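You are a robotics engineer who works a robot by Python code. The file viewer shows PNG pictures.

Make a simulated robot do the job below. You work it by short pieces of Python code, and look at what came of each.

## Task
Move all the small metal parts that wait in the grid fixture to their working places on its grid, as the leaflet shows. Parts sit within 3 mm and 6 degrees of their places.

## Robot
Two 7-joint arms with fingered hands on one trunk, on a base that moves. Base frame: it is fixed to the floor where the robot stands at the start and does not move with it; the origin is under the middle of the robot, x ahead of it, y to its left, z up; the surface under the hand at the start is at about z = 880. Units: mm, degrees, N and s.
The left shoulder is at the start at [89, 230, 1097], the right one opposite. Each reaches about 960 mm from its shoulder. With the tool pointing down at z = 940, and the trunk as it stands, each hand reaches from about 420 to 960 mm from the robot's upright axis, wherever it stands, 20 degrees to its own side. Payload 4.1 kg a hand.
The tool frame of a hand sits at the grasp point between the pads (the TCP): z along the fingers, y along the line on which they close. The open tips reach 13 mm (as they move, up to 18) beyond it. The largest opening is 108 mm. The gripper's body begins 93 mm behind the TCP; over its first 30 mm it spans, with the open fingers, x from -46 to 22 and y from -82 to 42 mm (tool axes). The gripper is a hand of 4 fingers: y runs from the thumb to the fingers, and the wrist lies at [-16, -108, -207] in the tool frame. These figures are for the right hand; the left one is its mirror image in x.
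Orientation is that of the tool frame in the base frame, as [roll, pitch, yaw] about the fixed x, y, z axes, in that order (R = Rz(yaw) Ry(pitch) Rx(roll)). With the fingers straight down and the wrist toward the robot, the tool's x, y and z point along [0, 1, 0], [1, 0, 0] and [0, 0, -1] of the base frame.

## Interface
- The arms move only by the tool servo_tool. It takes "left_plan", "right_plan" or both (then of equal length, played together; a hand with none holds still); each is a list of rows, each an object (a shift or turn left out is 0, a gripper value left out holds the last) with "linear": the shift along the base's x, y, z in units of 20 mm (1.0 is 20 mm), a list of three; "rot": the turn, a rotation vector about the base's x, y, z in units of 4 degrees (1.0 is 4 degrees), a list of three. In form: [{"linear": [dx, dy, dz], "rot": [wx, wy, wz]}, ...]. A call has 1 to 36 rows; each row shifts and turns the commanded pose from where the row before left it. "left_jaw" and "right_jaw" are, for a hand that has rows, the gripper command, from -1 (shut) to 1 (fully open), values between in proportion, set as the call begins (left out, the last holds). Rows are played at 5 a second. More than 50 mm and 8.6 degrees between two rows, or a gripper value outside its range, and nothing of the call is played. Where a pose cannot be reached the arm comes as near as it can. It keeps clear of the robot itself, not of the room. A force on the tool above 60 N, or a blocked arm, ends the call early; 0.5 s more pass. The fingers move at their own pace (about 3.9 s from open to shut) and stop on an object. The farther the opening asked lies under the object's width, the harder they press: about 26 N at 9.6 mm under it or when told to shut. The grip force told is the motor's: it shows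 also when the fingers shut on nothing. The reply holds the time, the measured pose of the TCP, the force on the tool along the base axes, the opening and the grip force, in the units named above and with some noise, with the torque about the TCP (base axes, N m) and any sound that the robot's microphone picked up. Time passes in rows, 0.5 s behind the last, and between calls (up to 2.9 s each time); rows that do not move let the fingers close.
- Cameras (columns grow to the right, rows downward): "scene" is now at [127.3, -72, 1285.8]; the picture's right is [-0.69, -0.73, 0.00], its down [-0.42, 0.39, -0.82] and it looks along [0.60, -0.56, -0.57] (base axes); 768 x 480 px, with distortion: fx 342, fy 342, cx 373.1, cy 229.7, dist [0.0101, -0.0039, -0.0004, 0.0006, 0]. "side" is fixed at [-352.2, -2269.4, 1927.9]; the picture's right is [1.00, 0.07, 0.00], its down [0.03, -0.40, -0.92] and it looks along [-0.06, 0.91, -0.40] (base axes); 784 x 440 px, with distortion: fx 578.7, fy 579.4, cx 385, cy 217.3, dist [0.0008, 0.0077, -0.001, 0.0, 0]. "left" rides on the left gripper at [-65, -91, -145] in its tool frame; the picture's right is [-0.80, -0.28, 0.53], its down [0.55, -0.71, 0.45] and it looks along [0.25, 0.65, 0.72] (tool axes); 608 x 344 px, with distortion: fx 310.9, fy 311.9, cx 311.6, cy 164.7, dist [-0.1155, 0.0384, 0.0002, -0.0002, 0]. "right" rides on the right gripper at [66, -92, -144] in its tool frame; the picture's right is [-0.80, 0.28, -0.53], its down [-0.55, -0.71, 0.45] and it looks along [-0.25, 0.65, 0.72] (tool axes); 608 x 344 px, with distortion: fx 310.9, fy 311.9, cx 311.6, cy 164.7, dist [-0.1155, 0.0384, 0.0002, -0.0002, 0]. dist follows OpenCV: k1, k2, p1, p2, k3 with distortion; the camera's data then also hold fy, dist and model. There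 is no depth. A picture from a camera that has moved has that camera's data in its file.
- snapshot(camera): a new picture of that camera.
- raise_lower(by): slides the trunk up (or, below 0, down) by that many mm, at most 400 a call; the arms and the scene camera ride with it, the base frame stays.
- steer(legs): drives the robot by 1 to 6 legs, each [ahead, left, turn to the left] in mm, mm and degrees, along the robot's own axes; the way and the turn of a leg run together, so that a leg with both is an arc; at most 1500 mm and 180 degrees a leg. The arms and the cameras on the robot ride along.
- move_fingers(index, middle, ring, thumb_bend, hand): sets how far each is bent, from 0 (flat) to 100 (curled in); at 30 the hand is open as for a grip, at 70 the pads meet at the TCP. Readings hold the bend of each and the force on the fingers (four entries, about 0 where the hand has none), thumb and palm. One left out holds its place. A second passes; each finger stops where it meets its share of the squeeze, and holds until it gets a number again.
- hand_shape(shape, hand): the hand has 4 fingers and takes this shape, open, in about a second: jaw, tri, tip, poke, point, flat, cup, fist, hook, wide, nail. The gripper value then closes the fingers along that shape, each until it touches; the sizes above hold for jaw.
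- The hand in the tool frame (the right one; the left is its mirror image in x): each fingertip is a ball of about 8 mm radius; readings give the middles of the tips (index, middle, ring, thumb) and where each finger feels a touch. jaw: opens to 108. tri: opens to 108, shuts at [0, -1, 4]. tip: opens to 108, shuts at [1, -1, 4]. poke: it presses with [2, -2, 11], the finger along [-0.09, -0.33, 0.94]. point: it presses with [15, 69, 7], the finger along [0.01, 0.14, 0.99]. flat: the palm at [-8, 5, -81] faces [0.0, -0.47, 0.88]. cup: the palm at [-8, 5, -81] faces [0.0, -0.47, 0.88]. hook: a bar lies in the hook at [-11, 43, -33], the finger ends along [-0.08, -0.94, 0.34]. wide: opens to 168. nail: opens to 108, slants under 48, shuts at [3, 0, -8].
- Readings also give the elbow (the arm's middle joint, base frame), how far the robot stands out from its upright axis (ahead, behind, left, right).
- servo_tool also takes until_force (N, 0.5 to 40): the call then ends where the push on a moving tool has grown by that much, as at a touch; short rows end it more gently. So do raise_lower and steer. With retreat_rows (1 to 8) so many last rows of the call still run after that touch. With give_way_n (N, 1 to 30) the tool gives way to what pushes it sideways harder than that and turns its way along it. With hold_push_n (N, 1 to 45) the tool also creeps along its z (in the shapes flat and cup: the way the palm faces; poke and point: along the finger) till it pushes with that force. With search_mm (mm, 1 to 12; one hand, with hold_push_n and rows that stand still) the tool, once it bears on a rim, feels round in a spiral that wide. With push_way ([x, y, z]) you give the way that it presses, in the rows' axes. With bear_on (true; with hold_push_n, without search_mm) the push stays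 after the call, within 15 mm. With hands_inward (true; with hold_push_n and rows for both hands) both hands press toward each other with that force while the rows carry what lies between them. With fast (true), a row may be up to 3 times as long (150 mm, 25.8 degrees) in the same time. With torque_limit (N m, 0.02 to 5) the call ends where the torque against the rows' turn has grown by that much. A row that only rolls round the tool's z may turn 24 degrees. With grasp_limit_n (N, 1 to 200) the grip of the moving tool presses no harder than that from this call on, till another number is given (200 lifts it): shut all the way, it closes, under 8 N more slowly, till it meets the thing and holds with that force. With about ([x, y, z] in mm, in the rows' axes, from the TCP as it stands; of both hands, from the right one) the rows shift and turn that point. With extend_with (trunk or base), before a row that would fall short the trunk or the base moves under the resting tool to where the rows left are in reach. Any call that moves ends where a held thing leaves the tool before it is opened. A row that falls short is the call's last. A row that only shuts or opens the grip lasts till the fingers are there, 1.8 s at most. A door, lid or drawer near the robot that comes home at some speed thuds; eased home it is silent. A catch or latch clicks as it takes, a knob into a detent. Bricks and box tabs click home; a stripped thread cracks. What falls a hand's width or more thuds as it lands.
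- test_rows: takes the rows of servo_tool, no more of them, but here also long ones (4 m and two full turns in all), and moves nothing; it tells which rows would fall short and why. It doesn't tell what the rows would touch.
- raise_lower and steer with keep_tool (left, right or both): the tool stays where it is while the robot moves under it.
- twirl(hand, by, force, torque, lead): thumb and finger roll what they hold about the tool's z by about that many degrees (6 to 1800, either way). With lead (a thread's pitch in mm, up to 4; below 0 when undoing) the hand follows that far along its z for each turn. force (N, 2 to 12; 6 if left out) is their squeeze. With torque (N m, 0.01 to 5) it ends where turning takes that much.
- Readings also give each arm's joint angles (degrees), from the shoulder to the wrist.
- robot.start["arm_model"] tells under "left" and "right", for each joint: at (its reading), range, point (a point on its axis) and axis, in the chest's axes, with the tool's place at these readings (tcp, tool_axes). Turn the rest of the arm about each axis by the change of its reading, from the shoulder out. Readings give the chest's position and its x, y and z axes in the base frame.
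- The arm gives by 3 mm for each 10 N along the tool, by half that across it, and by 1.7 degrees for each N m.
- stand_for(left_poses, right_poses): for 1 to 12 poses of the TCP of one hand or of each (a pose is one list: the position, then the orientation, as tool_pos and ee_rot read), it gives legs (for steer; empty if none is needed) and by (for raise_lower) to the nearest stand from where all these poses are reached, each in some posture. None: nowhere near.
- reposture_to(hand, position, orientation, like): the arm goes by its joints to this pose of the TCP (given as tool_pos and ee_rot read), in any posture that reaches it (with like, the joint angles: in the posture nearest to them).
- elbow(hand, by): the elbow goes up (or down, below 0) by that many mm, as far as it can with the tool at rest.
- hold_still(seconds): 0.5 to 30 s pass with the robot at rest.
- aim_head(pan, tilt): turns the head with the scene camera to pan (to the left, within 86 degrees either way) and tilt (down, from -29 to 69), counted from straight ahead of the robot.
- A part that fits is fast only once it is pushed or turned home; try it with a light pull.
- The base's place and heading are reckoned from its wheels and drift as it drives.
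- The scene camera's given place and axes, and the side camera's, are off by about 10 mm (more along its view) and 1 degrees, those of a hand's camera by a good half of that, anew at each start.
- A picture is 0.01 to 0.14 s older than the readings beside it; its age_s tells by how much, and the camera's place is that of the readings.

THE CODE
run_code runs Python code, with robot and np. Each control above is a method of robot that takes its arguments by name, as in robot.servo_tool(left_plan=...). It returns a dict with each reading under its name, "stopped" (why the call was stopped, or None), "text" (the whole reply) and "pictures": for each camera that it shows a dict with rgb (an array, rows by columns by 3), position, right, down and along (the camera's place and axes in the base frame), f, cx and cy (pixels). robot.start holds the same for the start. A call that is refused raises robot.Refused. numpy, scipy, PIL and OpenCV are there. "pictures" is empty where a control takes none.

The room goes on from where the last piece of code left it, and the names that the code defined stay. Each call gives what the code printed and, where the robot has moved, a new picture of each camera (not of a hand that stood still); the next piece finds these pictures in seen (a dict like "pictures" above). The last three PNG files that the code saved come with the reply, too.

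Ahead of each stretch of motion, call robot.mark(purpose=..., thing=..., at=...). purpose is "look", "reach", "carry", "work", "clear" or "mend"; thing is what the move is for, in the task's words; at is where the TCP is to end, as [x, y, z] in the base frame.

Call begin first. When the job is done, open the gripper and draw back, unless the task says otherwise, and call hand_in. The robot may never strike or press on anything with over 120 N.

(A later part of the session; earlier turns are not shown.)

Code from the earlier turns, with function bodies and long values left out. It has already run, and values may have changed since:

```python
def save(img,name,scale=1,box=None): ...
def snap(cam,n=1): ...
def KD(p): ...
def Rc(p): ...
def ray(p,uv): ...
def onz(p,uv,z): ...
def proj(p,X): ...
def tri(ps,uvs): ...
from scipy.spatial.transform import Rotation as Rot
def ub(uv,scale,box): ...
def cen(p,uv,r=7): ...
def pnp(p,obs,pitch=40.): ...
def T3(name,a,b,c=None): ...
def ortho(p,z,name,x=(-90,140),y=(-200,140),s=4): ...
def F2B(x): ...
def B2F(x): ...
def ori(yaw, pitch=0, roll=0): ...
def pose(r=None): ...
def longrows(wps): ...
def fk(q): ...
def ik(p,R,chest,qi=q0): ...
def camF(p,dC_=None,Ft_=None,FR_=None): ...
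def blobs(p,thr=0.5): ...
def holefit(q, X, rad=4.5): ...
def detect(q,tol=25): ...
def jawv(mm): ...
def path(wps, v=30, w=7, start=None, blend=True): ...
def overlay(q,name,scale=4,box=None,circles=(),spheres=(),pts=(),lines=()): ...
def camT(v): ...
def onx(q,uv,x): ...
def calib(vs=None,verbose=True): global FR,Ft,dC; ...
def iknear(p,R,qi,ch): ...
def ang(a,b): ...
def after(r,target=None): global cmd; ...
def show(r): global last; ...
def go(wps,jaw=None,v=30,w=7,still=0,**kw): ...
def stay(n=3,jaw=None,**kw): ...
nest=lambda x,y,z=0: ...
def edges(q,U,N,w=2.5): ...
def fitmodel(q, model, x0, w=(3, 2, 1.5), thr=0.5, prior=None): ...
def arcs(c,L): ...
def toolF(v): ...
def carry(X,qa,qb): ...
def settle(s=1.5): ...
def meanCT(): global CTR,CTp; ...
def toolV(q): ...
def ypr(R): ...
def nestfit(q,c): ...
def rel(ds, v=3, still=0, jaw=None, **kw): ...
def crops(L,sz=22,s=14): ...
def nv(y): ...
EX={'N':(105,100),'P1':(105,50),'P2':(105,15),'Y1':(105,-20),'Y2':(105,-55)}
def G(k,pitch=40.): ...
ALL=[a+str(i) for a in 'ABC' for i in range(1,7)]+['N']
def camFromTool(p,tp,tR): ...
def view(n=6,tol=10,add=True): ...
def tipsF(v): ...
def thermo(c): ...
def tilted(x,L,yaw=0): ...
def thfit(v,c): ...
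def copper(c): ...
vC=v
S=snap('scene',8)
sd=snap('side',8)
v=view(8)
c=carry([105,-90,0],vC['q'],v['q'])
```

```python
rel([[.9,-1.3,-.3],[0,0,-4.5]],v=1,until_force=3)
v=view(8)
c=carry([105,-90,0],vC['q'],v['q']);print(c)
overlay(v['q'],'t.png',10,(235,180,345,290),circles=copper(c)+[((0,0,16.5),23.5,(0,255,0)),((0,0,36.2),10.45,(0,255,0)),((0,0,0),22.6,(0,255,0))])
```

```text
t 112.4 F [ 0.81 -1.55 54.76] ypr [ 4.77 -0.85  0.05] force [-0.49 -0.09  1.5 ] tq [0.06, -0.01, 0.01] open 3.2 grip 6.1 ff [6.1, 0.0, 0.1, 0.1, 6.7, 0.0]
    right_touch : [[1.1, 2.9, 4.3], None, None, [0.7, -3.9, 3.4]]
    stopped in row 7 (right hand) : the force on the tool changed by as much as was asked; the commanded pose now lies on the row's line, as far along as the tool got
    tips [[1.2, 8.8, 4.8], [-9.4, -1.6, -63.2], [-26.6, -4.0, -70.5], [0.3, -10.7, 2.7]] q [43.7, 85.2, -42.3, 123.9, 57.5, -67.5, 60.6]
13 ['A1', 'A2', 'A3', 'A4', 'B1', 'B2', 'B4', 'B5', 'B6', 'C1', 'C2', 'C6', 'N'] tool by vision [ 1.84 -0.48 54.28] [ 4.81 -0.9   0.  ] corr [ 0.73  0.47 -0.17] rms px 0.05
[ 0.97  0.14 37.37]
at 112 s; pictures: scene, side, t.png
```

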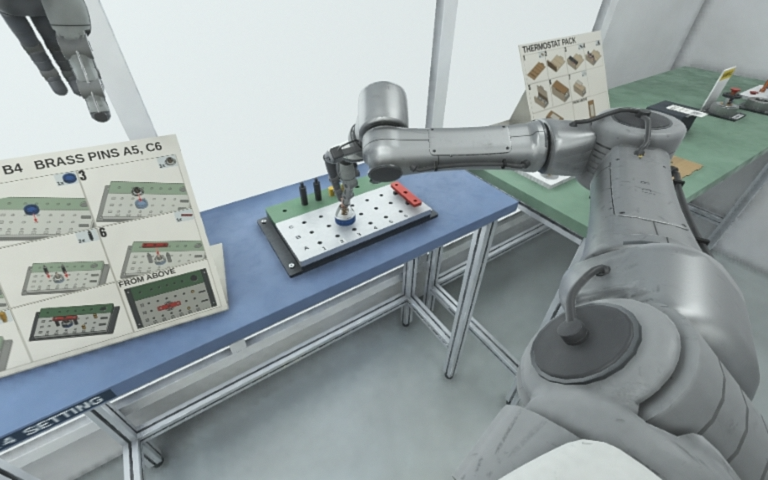

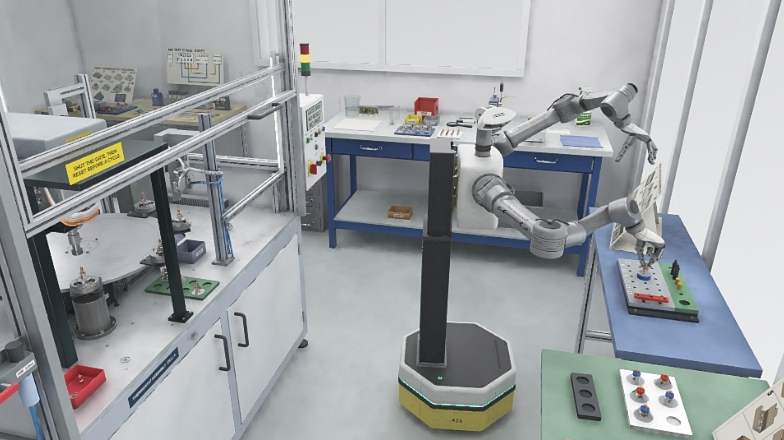

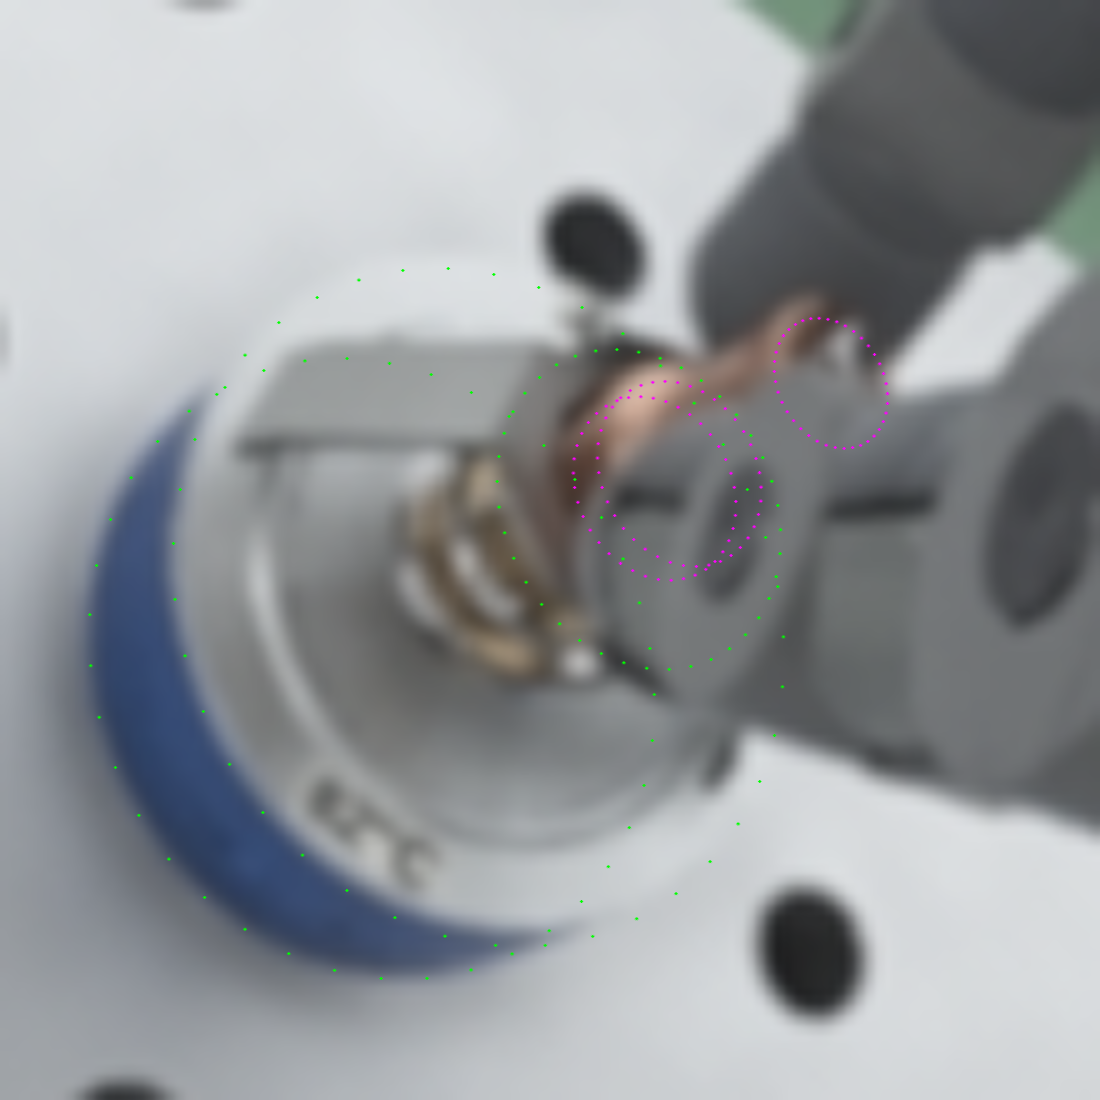

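```python
robot.mark(purpose="clear",thing="copper pin",at=F2B([1,0,82]).tolist())
stay(3,jaw=25)
robot.mark(purpose="reach",thing="first post",at=F2B([105.7,14.6,43]).tolist())
go([([1,-.5,78],(5,-.9)),([32,-3,86],(5,-.9))],v=20,still=1)
v=view(8);vP=v
print(fitmodel(v['q'],lambda x:arcs([x[0],x[1],15],[(1.5,23.55,0,352)]),[0,0],w=(2,1.5,1.2)))
u=proj(v['q'],[0,0,30])[0].astype(int)
def copper(c): return [(np.array(c)+[0,0,19.5],4.4),(np.array(c)+[0,0,3],6.7)]
overlay(v['q'],'t.png',9,(u[0]-55,u[1]-55,u[0]+55,u[1]+55),circles=copper([0,0,36.2])+[((0,0,36.2),10.45),((0,0,16.5),23.5)])
```

```text
t 114.5 F [ 3.18 -0.63 53.46] ypr [ 4.67 -0.85  0.05] force [-0.18 -0.08  0.42] tq [-0.02, -0.03, 0.02] open 23.8 grip 0.2 ff [0.0, 0.1, 0.0, 0.0, 0.1, 0.1]
    tips [[-0.3, 21.3, 5.1], [-8.5, -5.0, -52.1], [-26.4, -7.7, -60.3], [-1.4, -21.0, 3.3]] q [43.6, 85.2, -42.3, 124.0, 57.4, -67.5, 60.6]
t 115.8 F [33.74 -2.91 85.13] ypr [ 5.38 -0.95 -0.25] force [0.66 0.31 1.2 ] tq [0.0, -0.03, 0.0] open 23.8 grip 0.1 ff [0.1, 0.0, 0.0, 0.0, 0.0, 0.0]
    tips [[1.4, 21.0, 4.7], [-9.6, -4.2, -50.9], [-26.4, -7.7, -60.3], [-1.4, -21.0, 3.3]] q [49.3, 82.6, -41.8, 117.7, 62.0, -70.3, 54.8]
11 ['A1', 'A2', 'B1', 'B2', 'B4', 'C1', 'C2', 'C3', 'C5', 'C6', 'N'] tool by vision [32.77 -3.35 85.59] [ 5.3  -0.91 -0.17] corr [-0.67  0.14  0.43] rms px 0.04
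(array([0.66, 0.58]), np.float64(0.19086751587780165), 37)
at 116 s; pictures: scene, right, side, t.png
```

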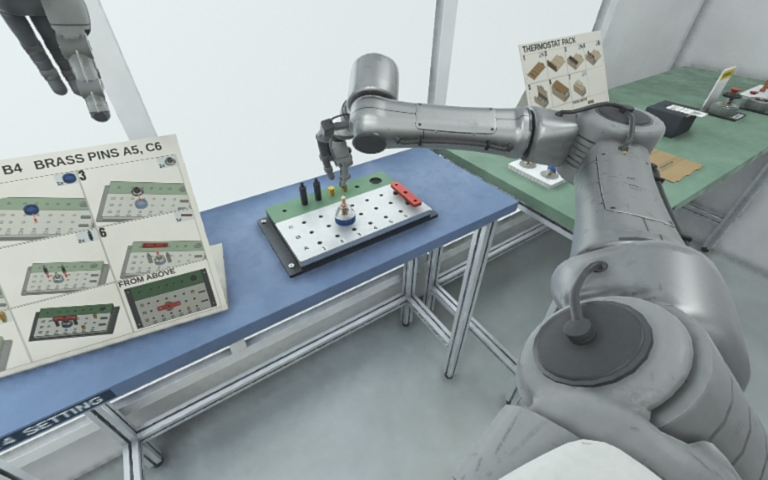

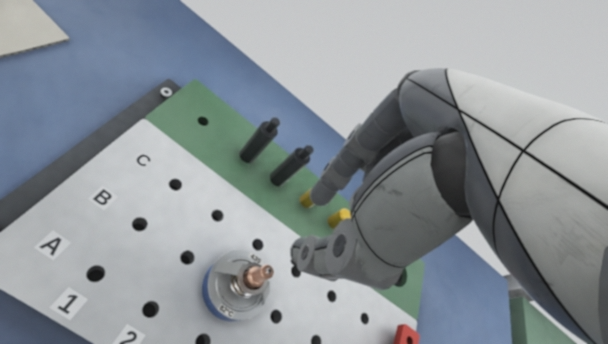

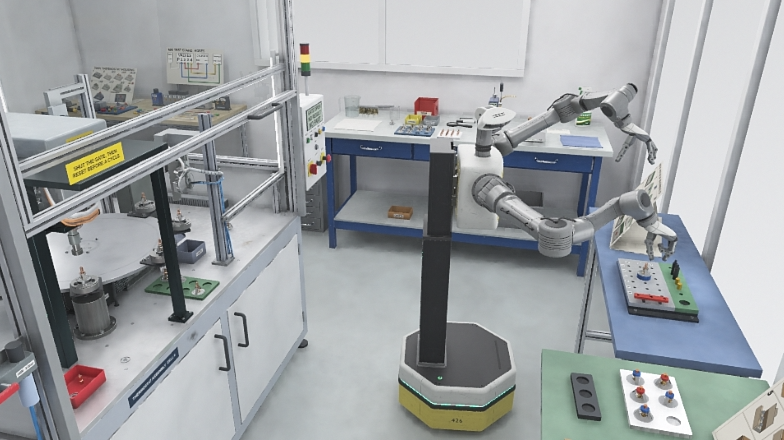

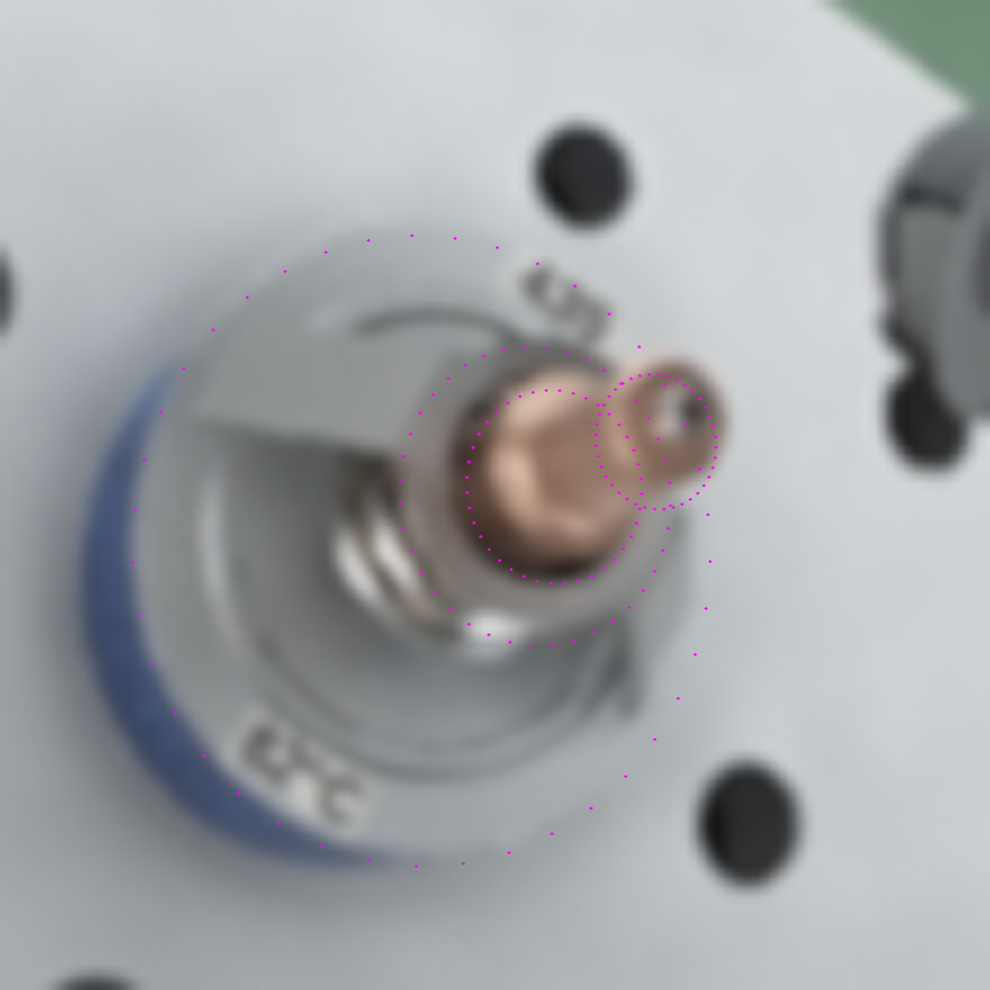

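```python
EX['K']=(105,-90)
def post(c): return [(np.array(c)+[0,0,0],7),(np.array(c)+[0,0,48],7),(np.array(c)+[0,0,58],3.5)]
go([([96,12,85],(5,-.9)),([105,14.3,72],(5,-.9))],jaw=27,v=20,still=1)
v=view(6)
overlay(v['q'],'t.png',5,(200,130,400,330),circles=post([105,15,0])+post([105,50,0]),spheres=[(t,7) for t in tipsF(v)[[0,3]]])
```

```text
t 117.6 F [105.3   14.6   69.87] ypr [ 4.87 -0.75 -0.05] force [ 0.55 -0.82 -0.2 ] tq [-0.02, -0.05, -0.01] open 26.1 grip 0.0 ff [0.0, 0.0, 0.0, 0.0, 0.1, 0.0]
    tips [[0.6, 21.6, 4.4], [-9.6, -3.9, -51.2], [-26.4, -7.7, -60.3], [-1.4, -22.1, 3.5]] q [55.4, 71.5, -45.4, 103.1, 59.1, -71.5, 48.9]
3 ['C1', 'C2', 'N'] tool by vision [105.18  14.43  69.97] [ 4.82 -0.74 -0.04] corr [-0.05 -0.46 -0.09] rms px 0.02
at 118 s; pictures: scene, right, side, t.png
```

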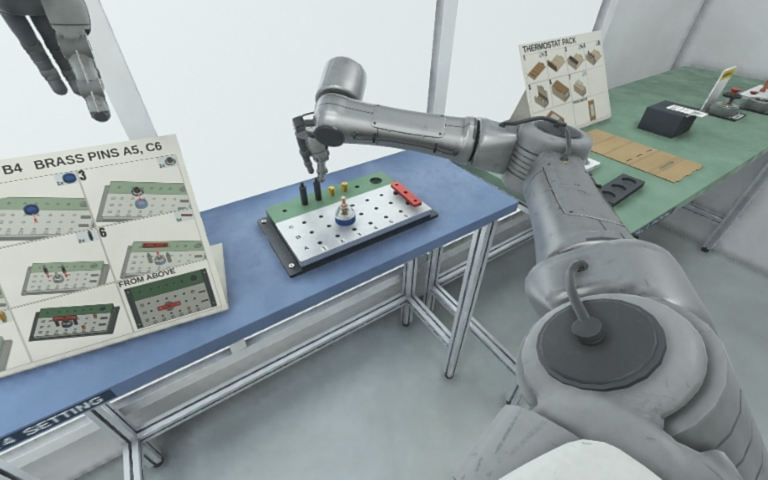

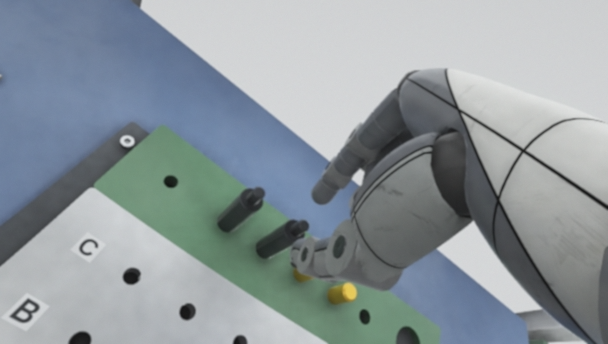

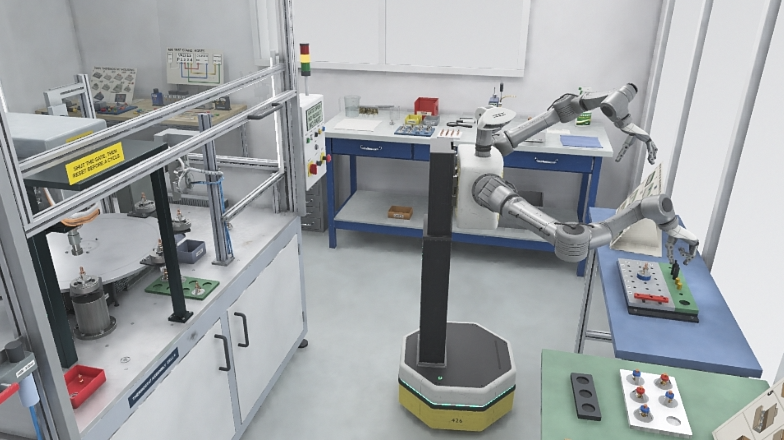

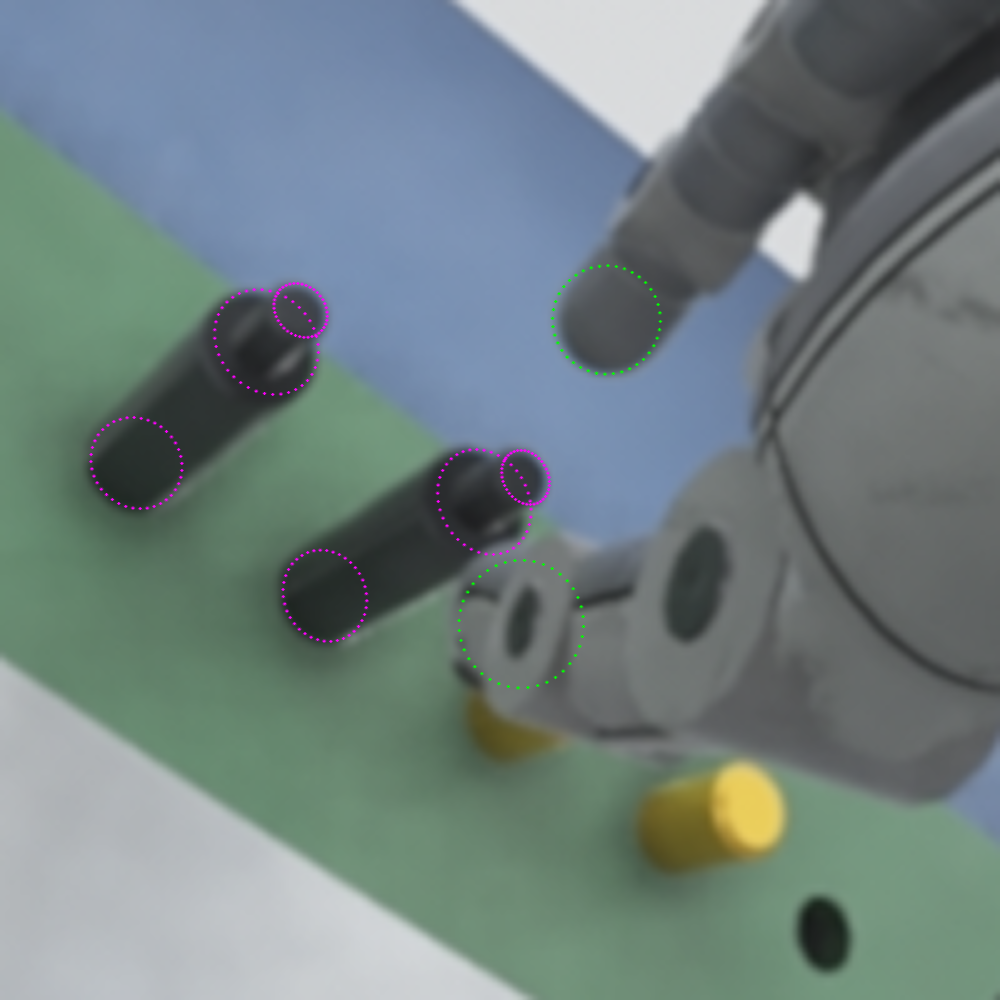

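```python
def pinch(X,want=(.5,-.8),n=9,rows=4):
    v=view(4);loc=v['R'].inv().apply(np.array(X)-v['t']);e=v['R'].apply([loc[0]-want[0],loc[1]-want[1],0]);e[2]=0
    print('part in tool',loc,'err',e)
    if np.linalg.norm(e)>3: raise Exception('too far off')
    if np.linalg.norm(e)>.7: rel([e*.8],v=3,still=rows-1,jaw=0,grasp_limit_n=n)
    else: stay(rows,jaw=0,grasp_limit_n=n)
    return view(8)
rel([[.4,0,-26.5]],v=9)
v=pinch([105,15,40]);vG=v
overlay(v['q'],'t.png',6,(220,140,380,290),circles=post([105,15,0]),spheres=[(t,7) for t in tipsF(v)[[0,3]]])
```

```text
t 119.1 F [104.38  14.47  45.67] ypr [ 4.97 -0.75 -0.15] force [ 0.71 -0.59 -0.4 ] tq [-0.01, 0.04, -0.02] open 26.1 grip 0.0 ff [0.0, 0.1, 0.0, 0.1, 0.0, 0.1]
    tips [[0.6, 21.6, 4.4], [-9.6, -3.9, -51.2], [-26.4, -7.7, -60.3], [-1.4, -22.1, 3.5]] q [53.1, 70.7, -45.9, 103.1, 56.8, -69.5, 49.6]
3 ['C1', 'C2', 'N'] tool by vision [105.03  14.2   45.05] [ 4.85 -0.78 -0.14] corr [ 0.59 -0.17 -0.44] rms px 0.04
part in tool [ 0.81 -0.03  5.05] err [0.74 0.37 0.  ]
t 121.2 F [105.66  14.69  43.17] ypr [ 4.97 -0.75 -0.15] force [ 0.16 -0.17 -0.04] tq [0.0, 0.0, -0.01] open 8.6 grip 9.2 ff [9.1, 0.1, 0.0, 0.0, 8.8, 0.0]
    right_touch : [[0.9, 5.9, 4.9], None, None, [0.0, -10.0, 3.2]]
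    tips [[0.7, 11.3, 6.1], [-8.1, -3.7, -61.6], [-27.0, -5.7, -69.8], [0.0, -15.9, 2.6]] q [53.1, 70.6, -46.0, 102.8, 56.7, -69.5, 49.6]
3 ['C1', 'C2', 'N'] tool by vision [106.3   14.56  44.17] [ 4.84 -0.75 -0.11] corr [ 0.65 -0.21  0.34] rms px 0.02
at 121 s; pictures: scene, right, side, t.png
```

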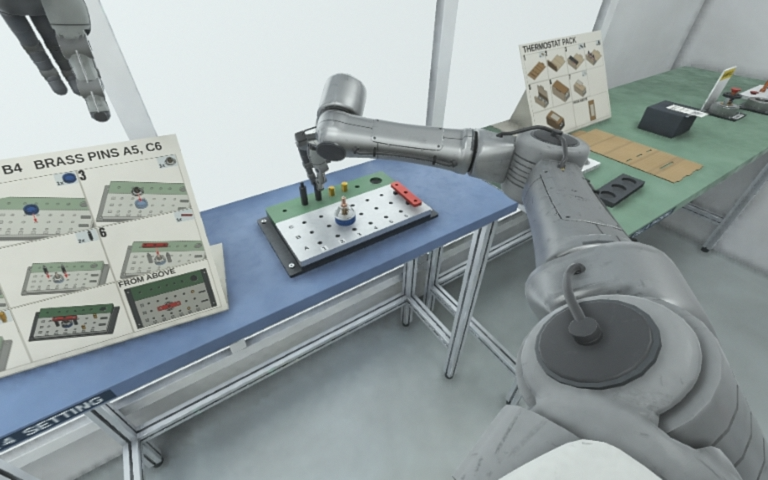

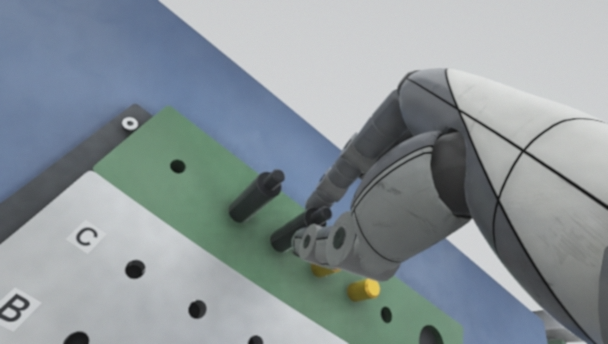

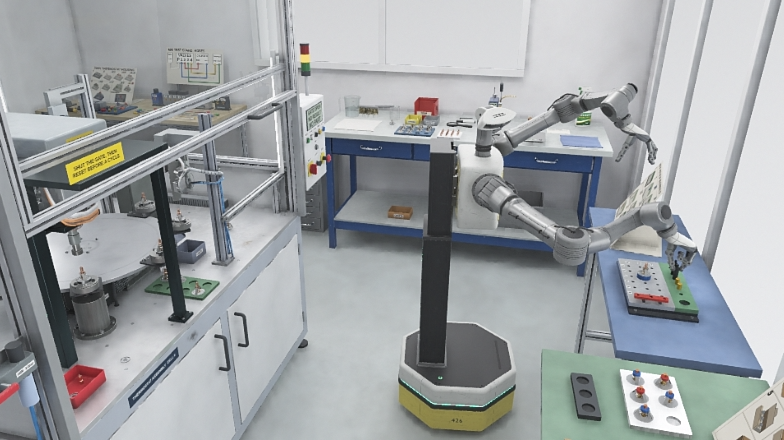

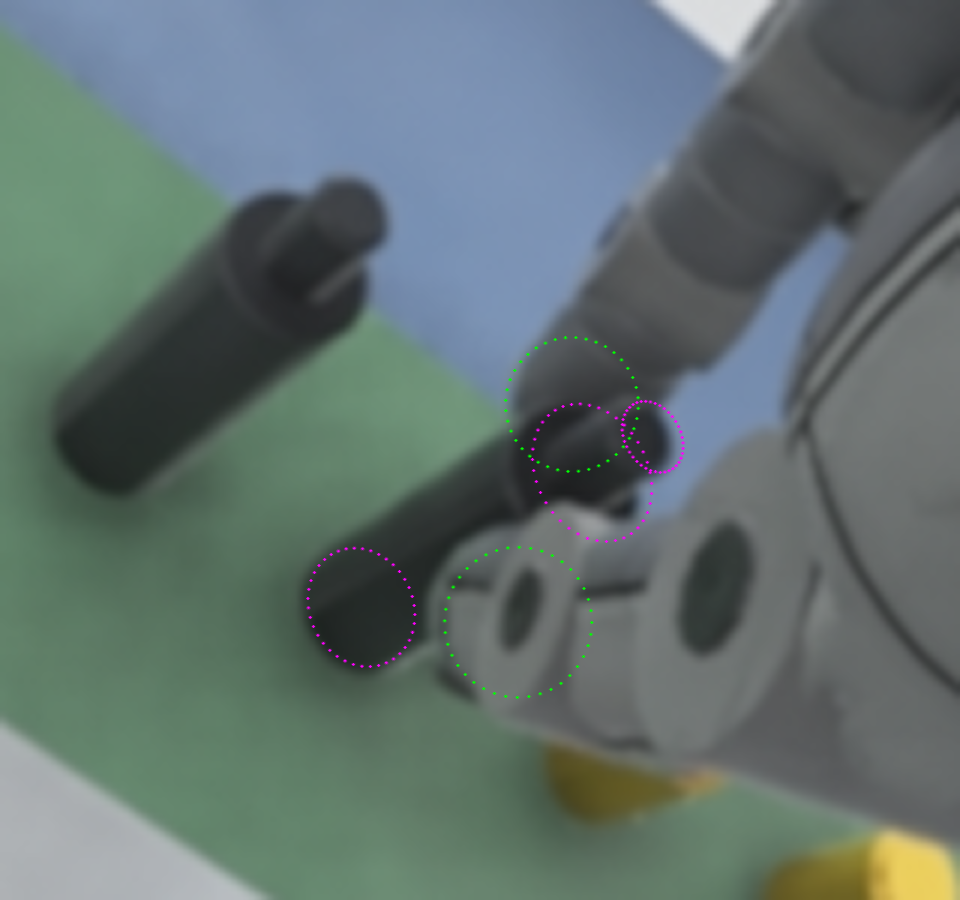

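```python
robot.mark(purpose="carry",thing="first post to B4",at=F2B([1,-40,44]).tolist())
def cylmodel(q,x,segs,rims):
    # x: base x,y,z, tilt about x, tilt about y. segs: (r,z0,z1,side) outlines, rims: (z,r,a0,a1) angles from the direction toward the camera
    R=Rot.from_rotvec([x[3],x[4],0],degrees=True);c=R.inv().apply(q['position']-x[:3]);az=np.arctan2(c[1],c[0]);D=np.hypot(c[0],c[1])
    X,X2=arcs([0,0,0],[(z,r_,a0+np.degrees(az),a1+np.degrees(az)) for z,r_,a0,a1 in rims]);X=[X];X2=[X2]
    for r_,z0,z1,sd in segs:
        a=az+sd*np.arccos(r_/D);z=np.linspace(z0,z1,max(3,int((z1-z0)/2)))
        P=np.c_[r_*np.cos(a)+0*z,r_*np.sin(a)+0*z,z];X.append(P);X2.append(P+[0,0,.1])
    return R.apply(np.vstack(X))+x[:3],R.apply(np.vstack(X2))+x[:3]
def cylfit(q,c,segs,rims,t0=(0,0),w=(3,2,1.5),sz=.1):
    return fitmodel(q,lambda x:cylmodel(q,x,segs,rims),np.r_[c,t0],w=w,prior=lambda x:[(x[2]-c[2])/sz*.3,x[3]/20,x[4]/20])
# check of the post's sizes on the other post
q=vG['q']
print(fitmodel(q,lambda x:cylmodel(q,np.r_[x[0],x[1],0,0,0],[(x[2],4,44,1),(x[2],4,44,-1)],[(0,x[2],-80,80),(x[3],x[4],110,250),(x[5],x[2],100,130),(x[5],x[2],230,260)]),[105,50,7,58,3.5,48]))
rel([[0,0,27]],v=4,until_force=6)
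ALL+=['P2']
v=view(8);c=carry([105,15,0],vG['q'],v['q']);print(c)
overlay(v['q'],'t.png',8,(240,170,360,290),circles=post(c)+[(c-[0,0,12],4,(255,255,0))])
```

```text
(array([104.83,  50.23,   7.39,  57.87,   3.2 ,  46.4 ]), np.float64(0.19470560644546775), 89)
t 123.3 F [104.57  14.68  72.47] ypr [ 4.97 -0.75 -0.15] force [-0.03 -0.41 -0.2 ] tq [-0.02, 0.0, 0.01] open 8.6 grip 8.6 ff [8.9, 0.0, 0.0, 0.0, 8.8, 0.0]
    right_touch : [[0.7, 6.0, 4.7], None, None, [-0.4, -10.2, 2.7]]
    tips [[0.7, 11.3, 6.1], [-8.6, -3.0, -62.8], [-26.8, -4.3, -71.2], [0.0, -15.9, 2.6]] q [55.9, 71.8, -45.9, 103.2, 59.4, -71.3, 49.2]
3 ['C1', 'C2', 'N'] tool by vision [104.94  14.78  72.24] [ 4.81 -0.76 -0.1 ] corr [0.28 0.1  0.05] rms px 0.02
[103.66  15.23  28.06]
at 123 s; pictures: scene, right, side, t.png
```

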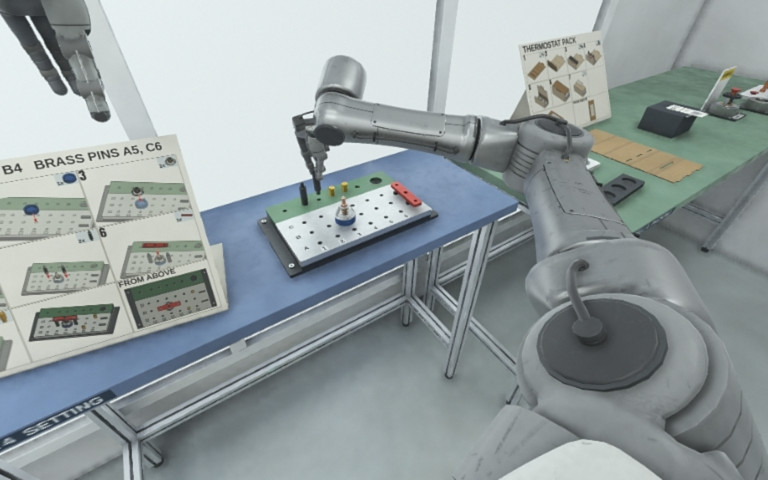

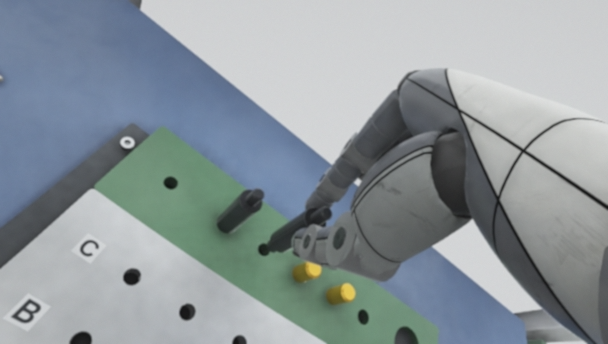

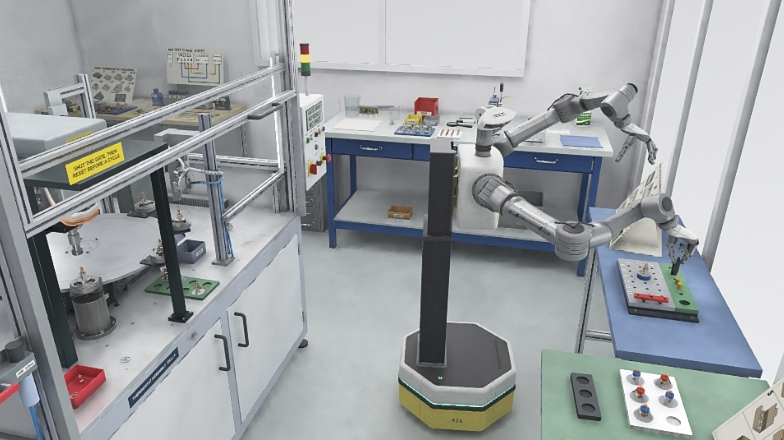

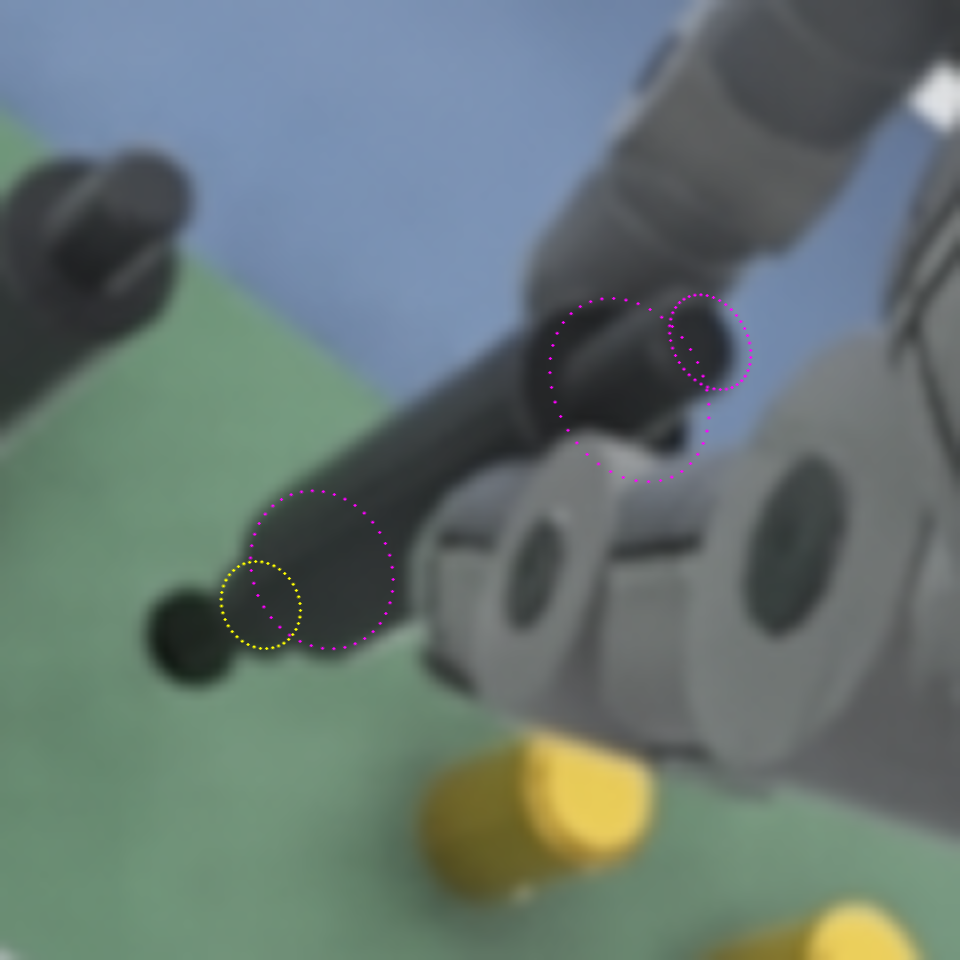

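```python
O=(4.8,-.4)
go([([70,2,76],O),([35,-40,76],O),([1.3,-40.4,75],O),([1.3,-40.4,59.5],O)],v=18,still=1)
hidden={'B3','B4'}
v=view(8);c=carry([105,15,0],vG['q'],v['q']);print('base',c,'peg',carry([105,15,-12],vG['q'],v['q']))
PS=[(7.4,4,40,-1)];PR=[(0,7.4,-85,-50),(0,7.4,50,85),(58,3.2,120,200)]
x=cylfit(v['q'],c,PS,PR);print(x);print('at pick',cylfit(vG['q'],[105,15,0],PS,PR))
overlay(v['q'],'t.png',8,(240,170,360,290),circles=[(c-[0,0,12],4,(255,255,0)),((0,-40,0),4.5,(0,255,0))],pts=cylmodel(v['q'],x[0],PS,PR)[0])
```

```text
t 126.0 F [  3.7  -40.73  58.63] ypr [ 4.77 -0.45  0.15] force [-0.26 -0.25 -0.8 ] tq [0.01, 0.01, -0.01] open 8.6 grip 8.9 ff [8.8, 0.0, 0.0, 0.0, 8.7, 0.1]
    right_touch : [[1.4, 5.9, 4.2], None, None, [0.7, -10.2, 3.3]]
    tips [[0.7, 11.3, 6.1], [-8.6, -3.0, -62.8], [-26.8, -4.3, -71.2], [0.0, -15.9, 2.6]] q [40.0, 89.7, -39.3, 121.7, 61.9, -63.0, 55.8]
13 ['A1', 'A2', 'A3', 'A4', 'A5', 'B1', 'B2', 'B5', 'B6', 'C1', 'C2', 'N', 'P2'] tool by vision [  1.97 -39.93  59.56] [ 4.77 -0.54  0.21] corr [-1.12  0.35  0.24] rms px 0.07
base [  0.49 -39.25  15.4 ] peg [  0.44 -39.19   3.4 ]
(array([ -0.12, -39.25,  15.4 ,  -0.94,   0.25]), np.float64(0.05883831471238758), 40)
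at pick (array([104.52,  15.29,   0.  ,  -0.86,  -0.03]), np.float64(0.11268959819006757), 40)
at 126 s; pictures: scene, right, side, t.png
```

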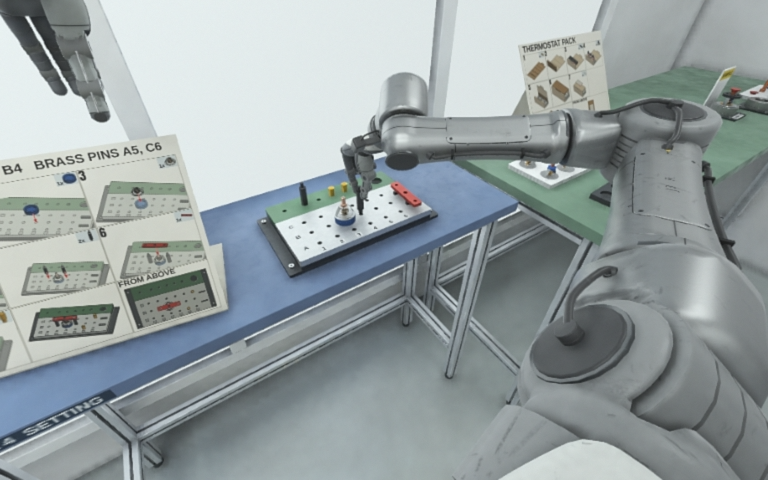

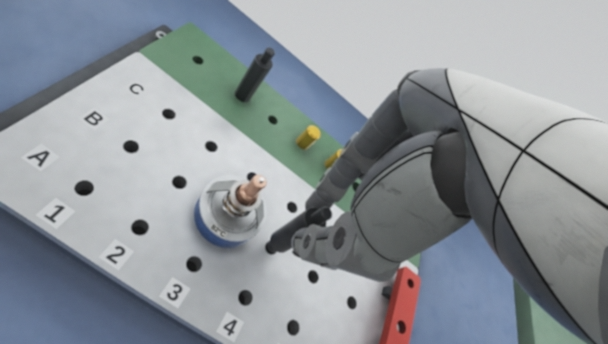

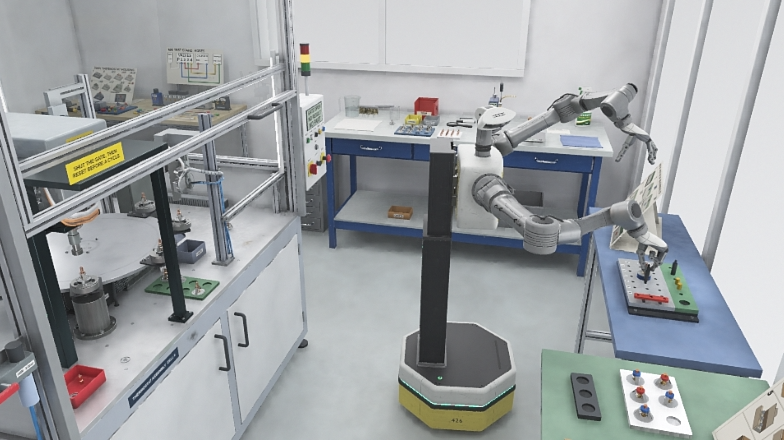

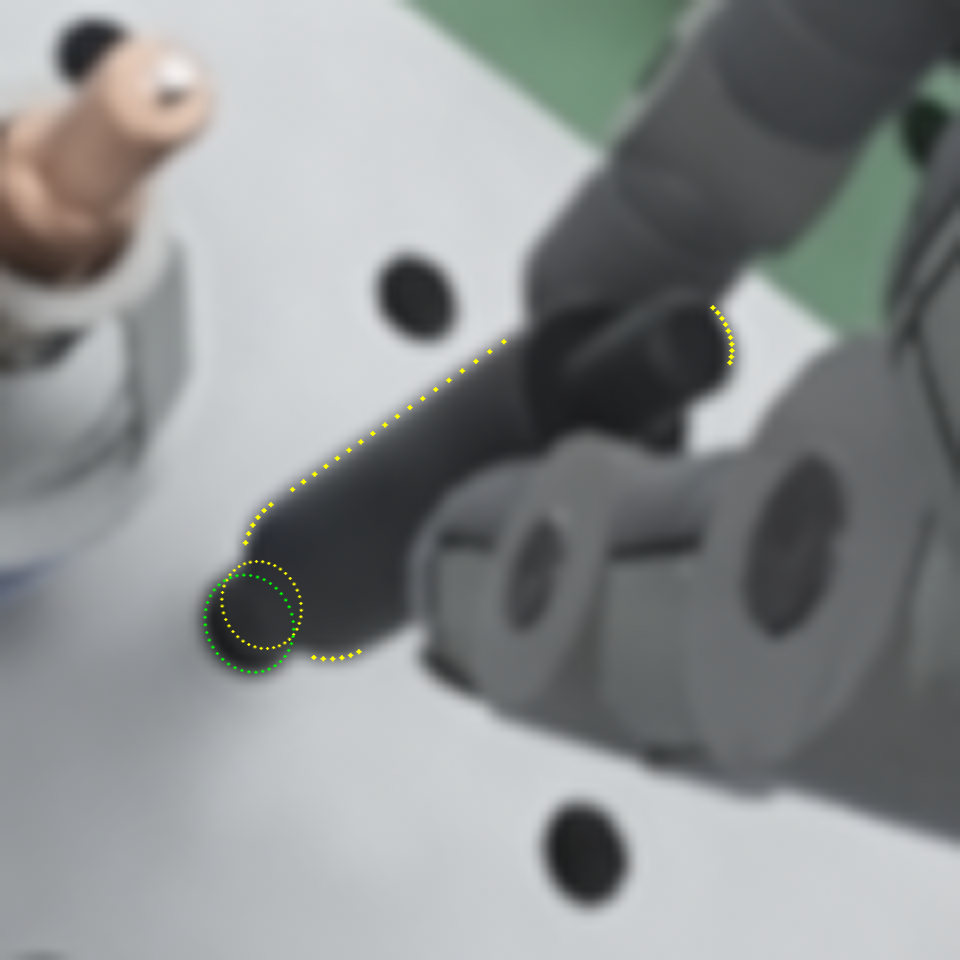

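```python
rel([[0,-.55,-1.5],[0,0,-16.5]],v=2,until_force=4)
v=view(8);c=carry([105,15,0],vG['q'],v['q']);print('base',c)
x=cylfit(v['q'],c,PS,PR);print(x)
overlay(v['q'],'t.png',8,(240,170,360,290),circles=[((0,-40,0),7.4,(0,255,0))],pts=cylmodel(v['q'],x[0],PS,PR)[0])
```

```text
t 128.7 F [  2.1  -39.77  43.83] ypr [ 4.77 -0.55  0.15] force [-0.01 -1.12  2.  ] tq [0.0, -0.02, 0.0] open 10.1 grip 8.8 ff [9.1, 0.1, 0.0, 0.0, 8.9, 0.0]
    right_touch : [[1.0, 5.5, 4.4], None, None, [0.9, -10.1, 2.6]]
    tips [[0.7, 11.3, 6.1], [-8.6, -3.0, -62.8], [-26.8, -4.3, -71.2], [0.0, -15.9, 2.6]] q [38.3, 88.9, -39.8, 121.5, 59.6, -61.7, 56.4]
12 ['A1', 'A2', 'A3', 'A4', 'A5', 'B1', 'B2', 'B6', 'C1', 'C2', 'N', 'P2'] tool by vision [  2.13 -40.75  43.65] [ 4.75 -0.62  0.17] corr [-0.06 -0.43 -0.06] rms px 0.08
base [  0.72 -40.1   -0.52]
(array([  0.15, -39.97,  -0.51,  -0.28,   0.37]), np.float64(0.07518380818547452), 40)
at 129 s; pictures: scene, right, side, t.png
```

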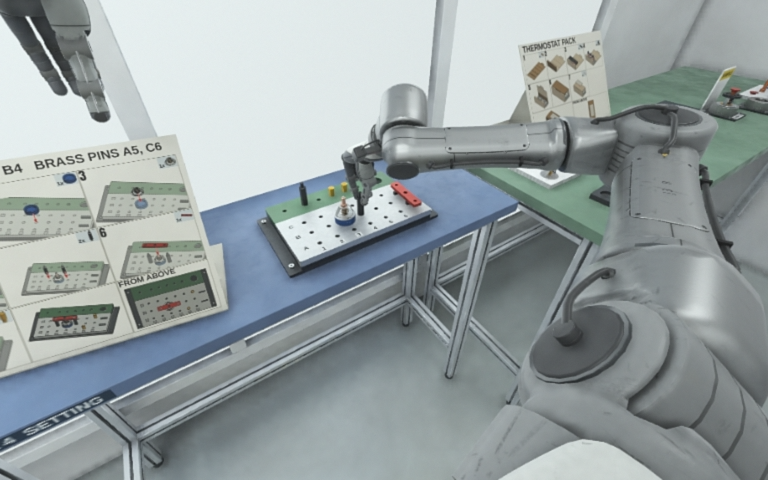

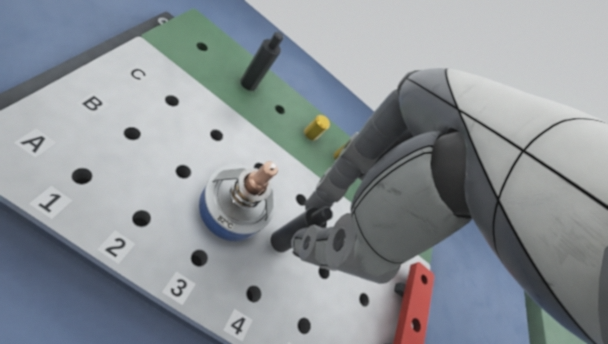

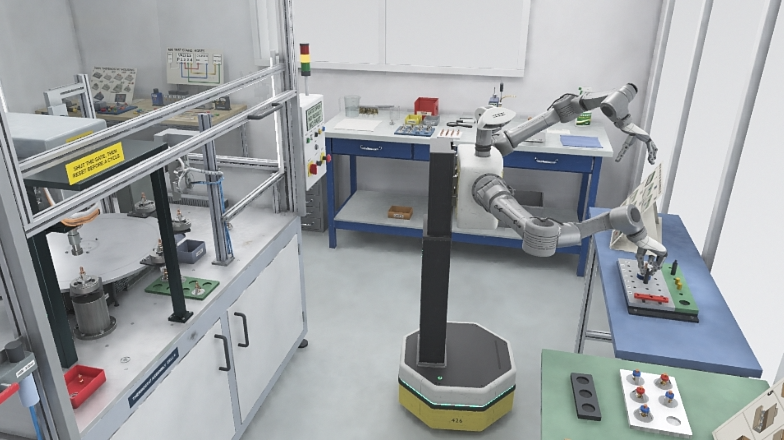

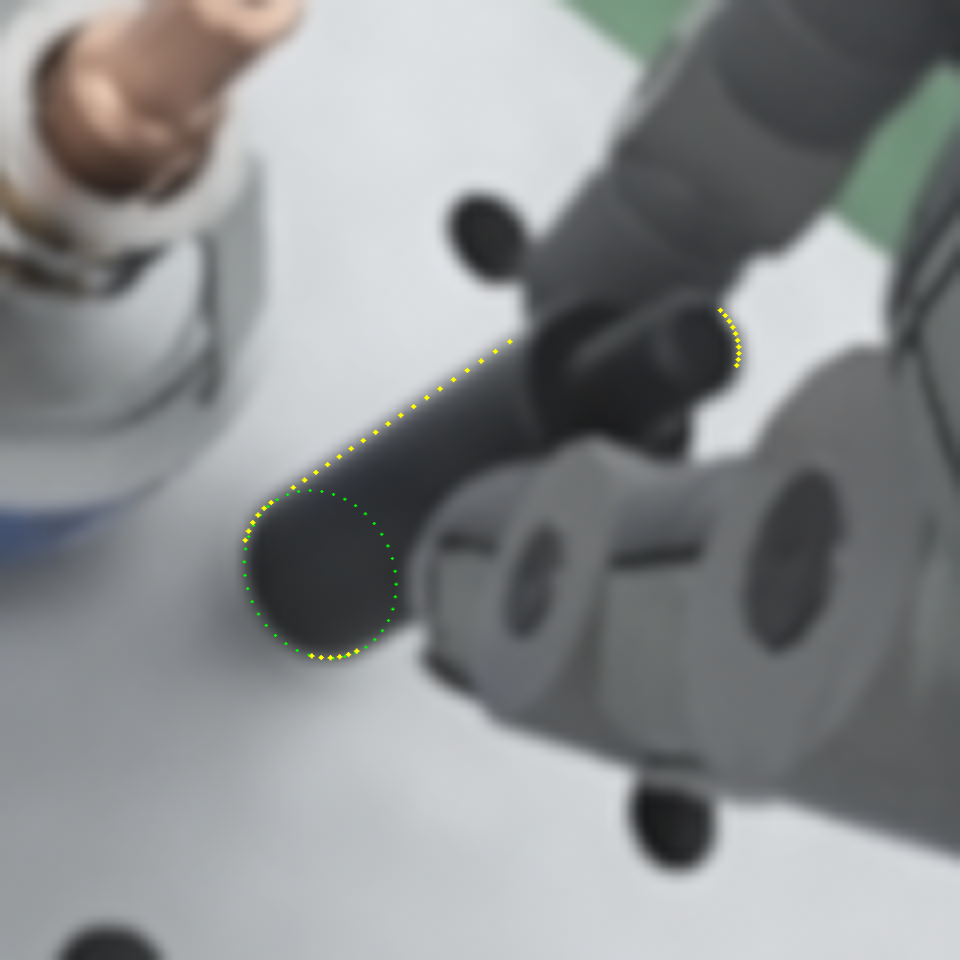

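```python
vP2=v
robot.mark(purpose="clear",thing="first post",at=F2B([2,-40.7,80]).tolist())
stay(2,jaw=27)
robot.mark(purpose="reach",thing="second post",at=F2B([106,49.6,44]).tolist())
O=(5,-.8)
go([([2,-40.7,84],O),([98,44,86],O),([106.2,49.5,78],O),([106.2,49.5,44],O)],v=22,still=1)
v=pinch([105,50,40],want=(.6,-1.5));vG=v
x=cylfit(v['q'],[105,50,0],PS,PR);print(x)
overlay(v['q'],'t.png',6,(220,140,380,290),circles=post([105,50,0]),spheres=[(t,7) for t in tipsF(v)[[0,3]]])
```

```text
t 130.4 F [  2.73 -40.47  42.93] ypr [ 4.77 -0.45  0.15] force [ 0.51 -0.24  0.59] tq [-0.05, 0.03, 0.0] open 25.1 grip 0.1 ff [0.0, 0.0, 0.0, 0.0, 0.0, 0.1]
    tips [[1.2, 21.3, 4.5], [-9.8, -4.0, -52.2], [-26.1, -6.8, -60.0], [-0.6, -21.8, 2.7]] q [38.2, 88.9, -39.9, 121.4, 59.5, -61.6, 56.4]
t 133.1 F [105.94  49.04  43.79] ypr [ 4.77 -0.75 -0.05] force [-0.02  0.71  0.5 ] tq [0.03, -0.06, -0.02] open 25.1 grip 0.0 ff [0.1, 0.1, 0.0, 0.0, 0.0, 0.1]
    tips [[1.2, 21.3, 4.5], [-9.5, -3.9, -50.6], [-26.1, -6.8, -60.0], [-0.6, -21.8, 2.7]] q [54.7, 67.2, -47.1, 103.8, 54.2, -72.2, 52.9]
2 ['C1', 'N'] tool by vision [105.26  49.54  43.2 ] [ 4.7  -0.71 -0.03] corr [-0.29  0.32 -0.47] rms px 0.02
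part in tool [ 0.48 -0.26  3.19] err [ 1.24 -0.02  0.  ]
t 134.4 F [106.62  49.77  42.49] ypr [ 4.77 -0.75 -0.05] force [ 0.27 -0.03  0.13] tq [-0.03, 0.0, 0.0] open 12.8 grip 8.8 ff [7.0, 0.0, 0.1, 0.0, 6.8, 0.1]
    right_touch : [[1.7, 6.7, 4.0], None, None, [0.4, -8.3, 2.8]]
    tips [[2.5, 12.2, 3.5], [-10.0, -3.9, -53.9], [-28.1, -7.2, -63.3], [0.3, -15.4, 3.0]] q [54.9, 67.0, -47.1, 103.5, 54.2, -72.2, 52.8]
2 ['C1', 'N'] tool by vision [107.11  49.79  42.93] [ 4.72 -0.82  0.  ] corr [ 0.33 -0.31  0.43] rms px 0.03
(array([104.76,  50.33,   0.  ,  -0.4 ,   1.38]), np.float64(0.04962362836947405), 40)
at 134 s; pictures: scene, right, side, t.png
```

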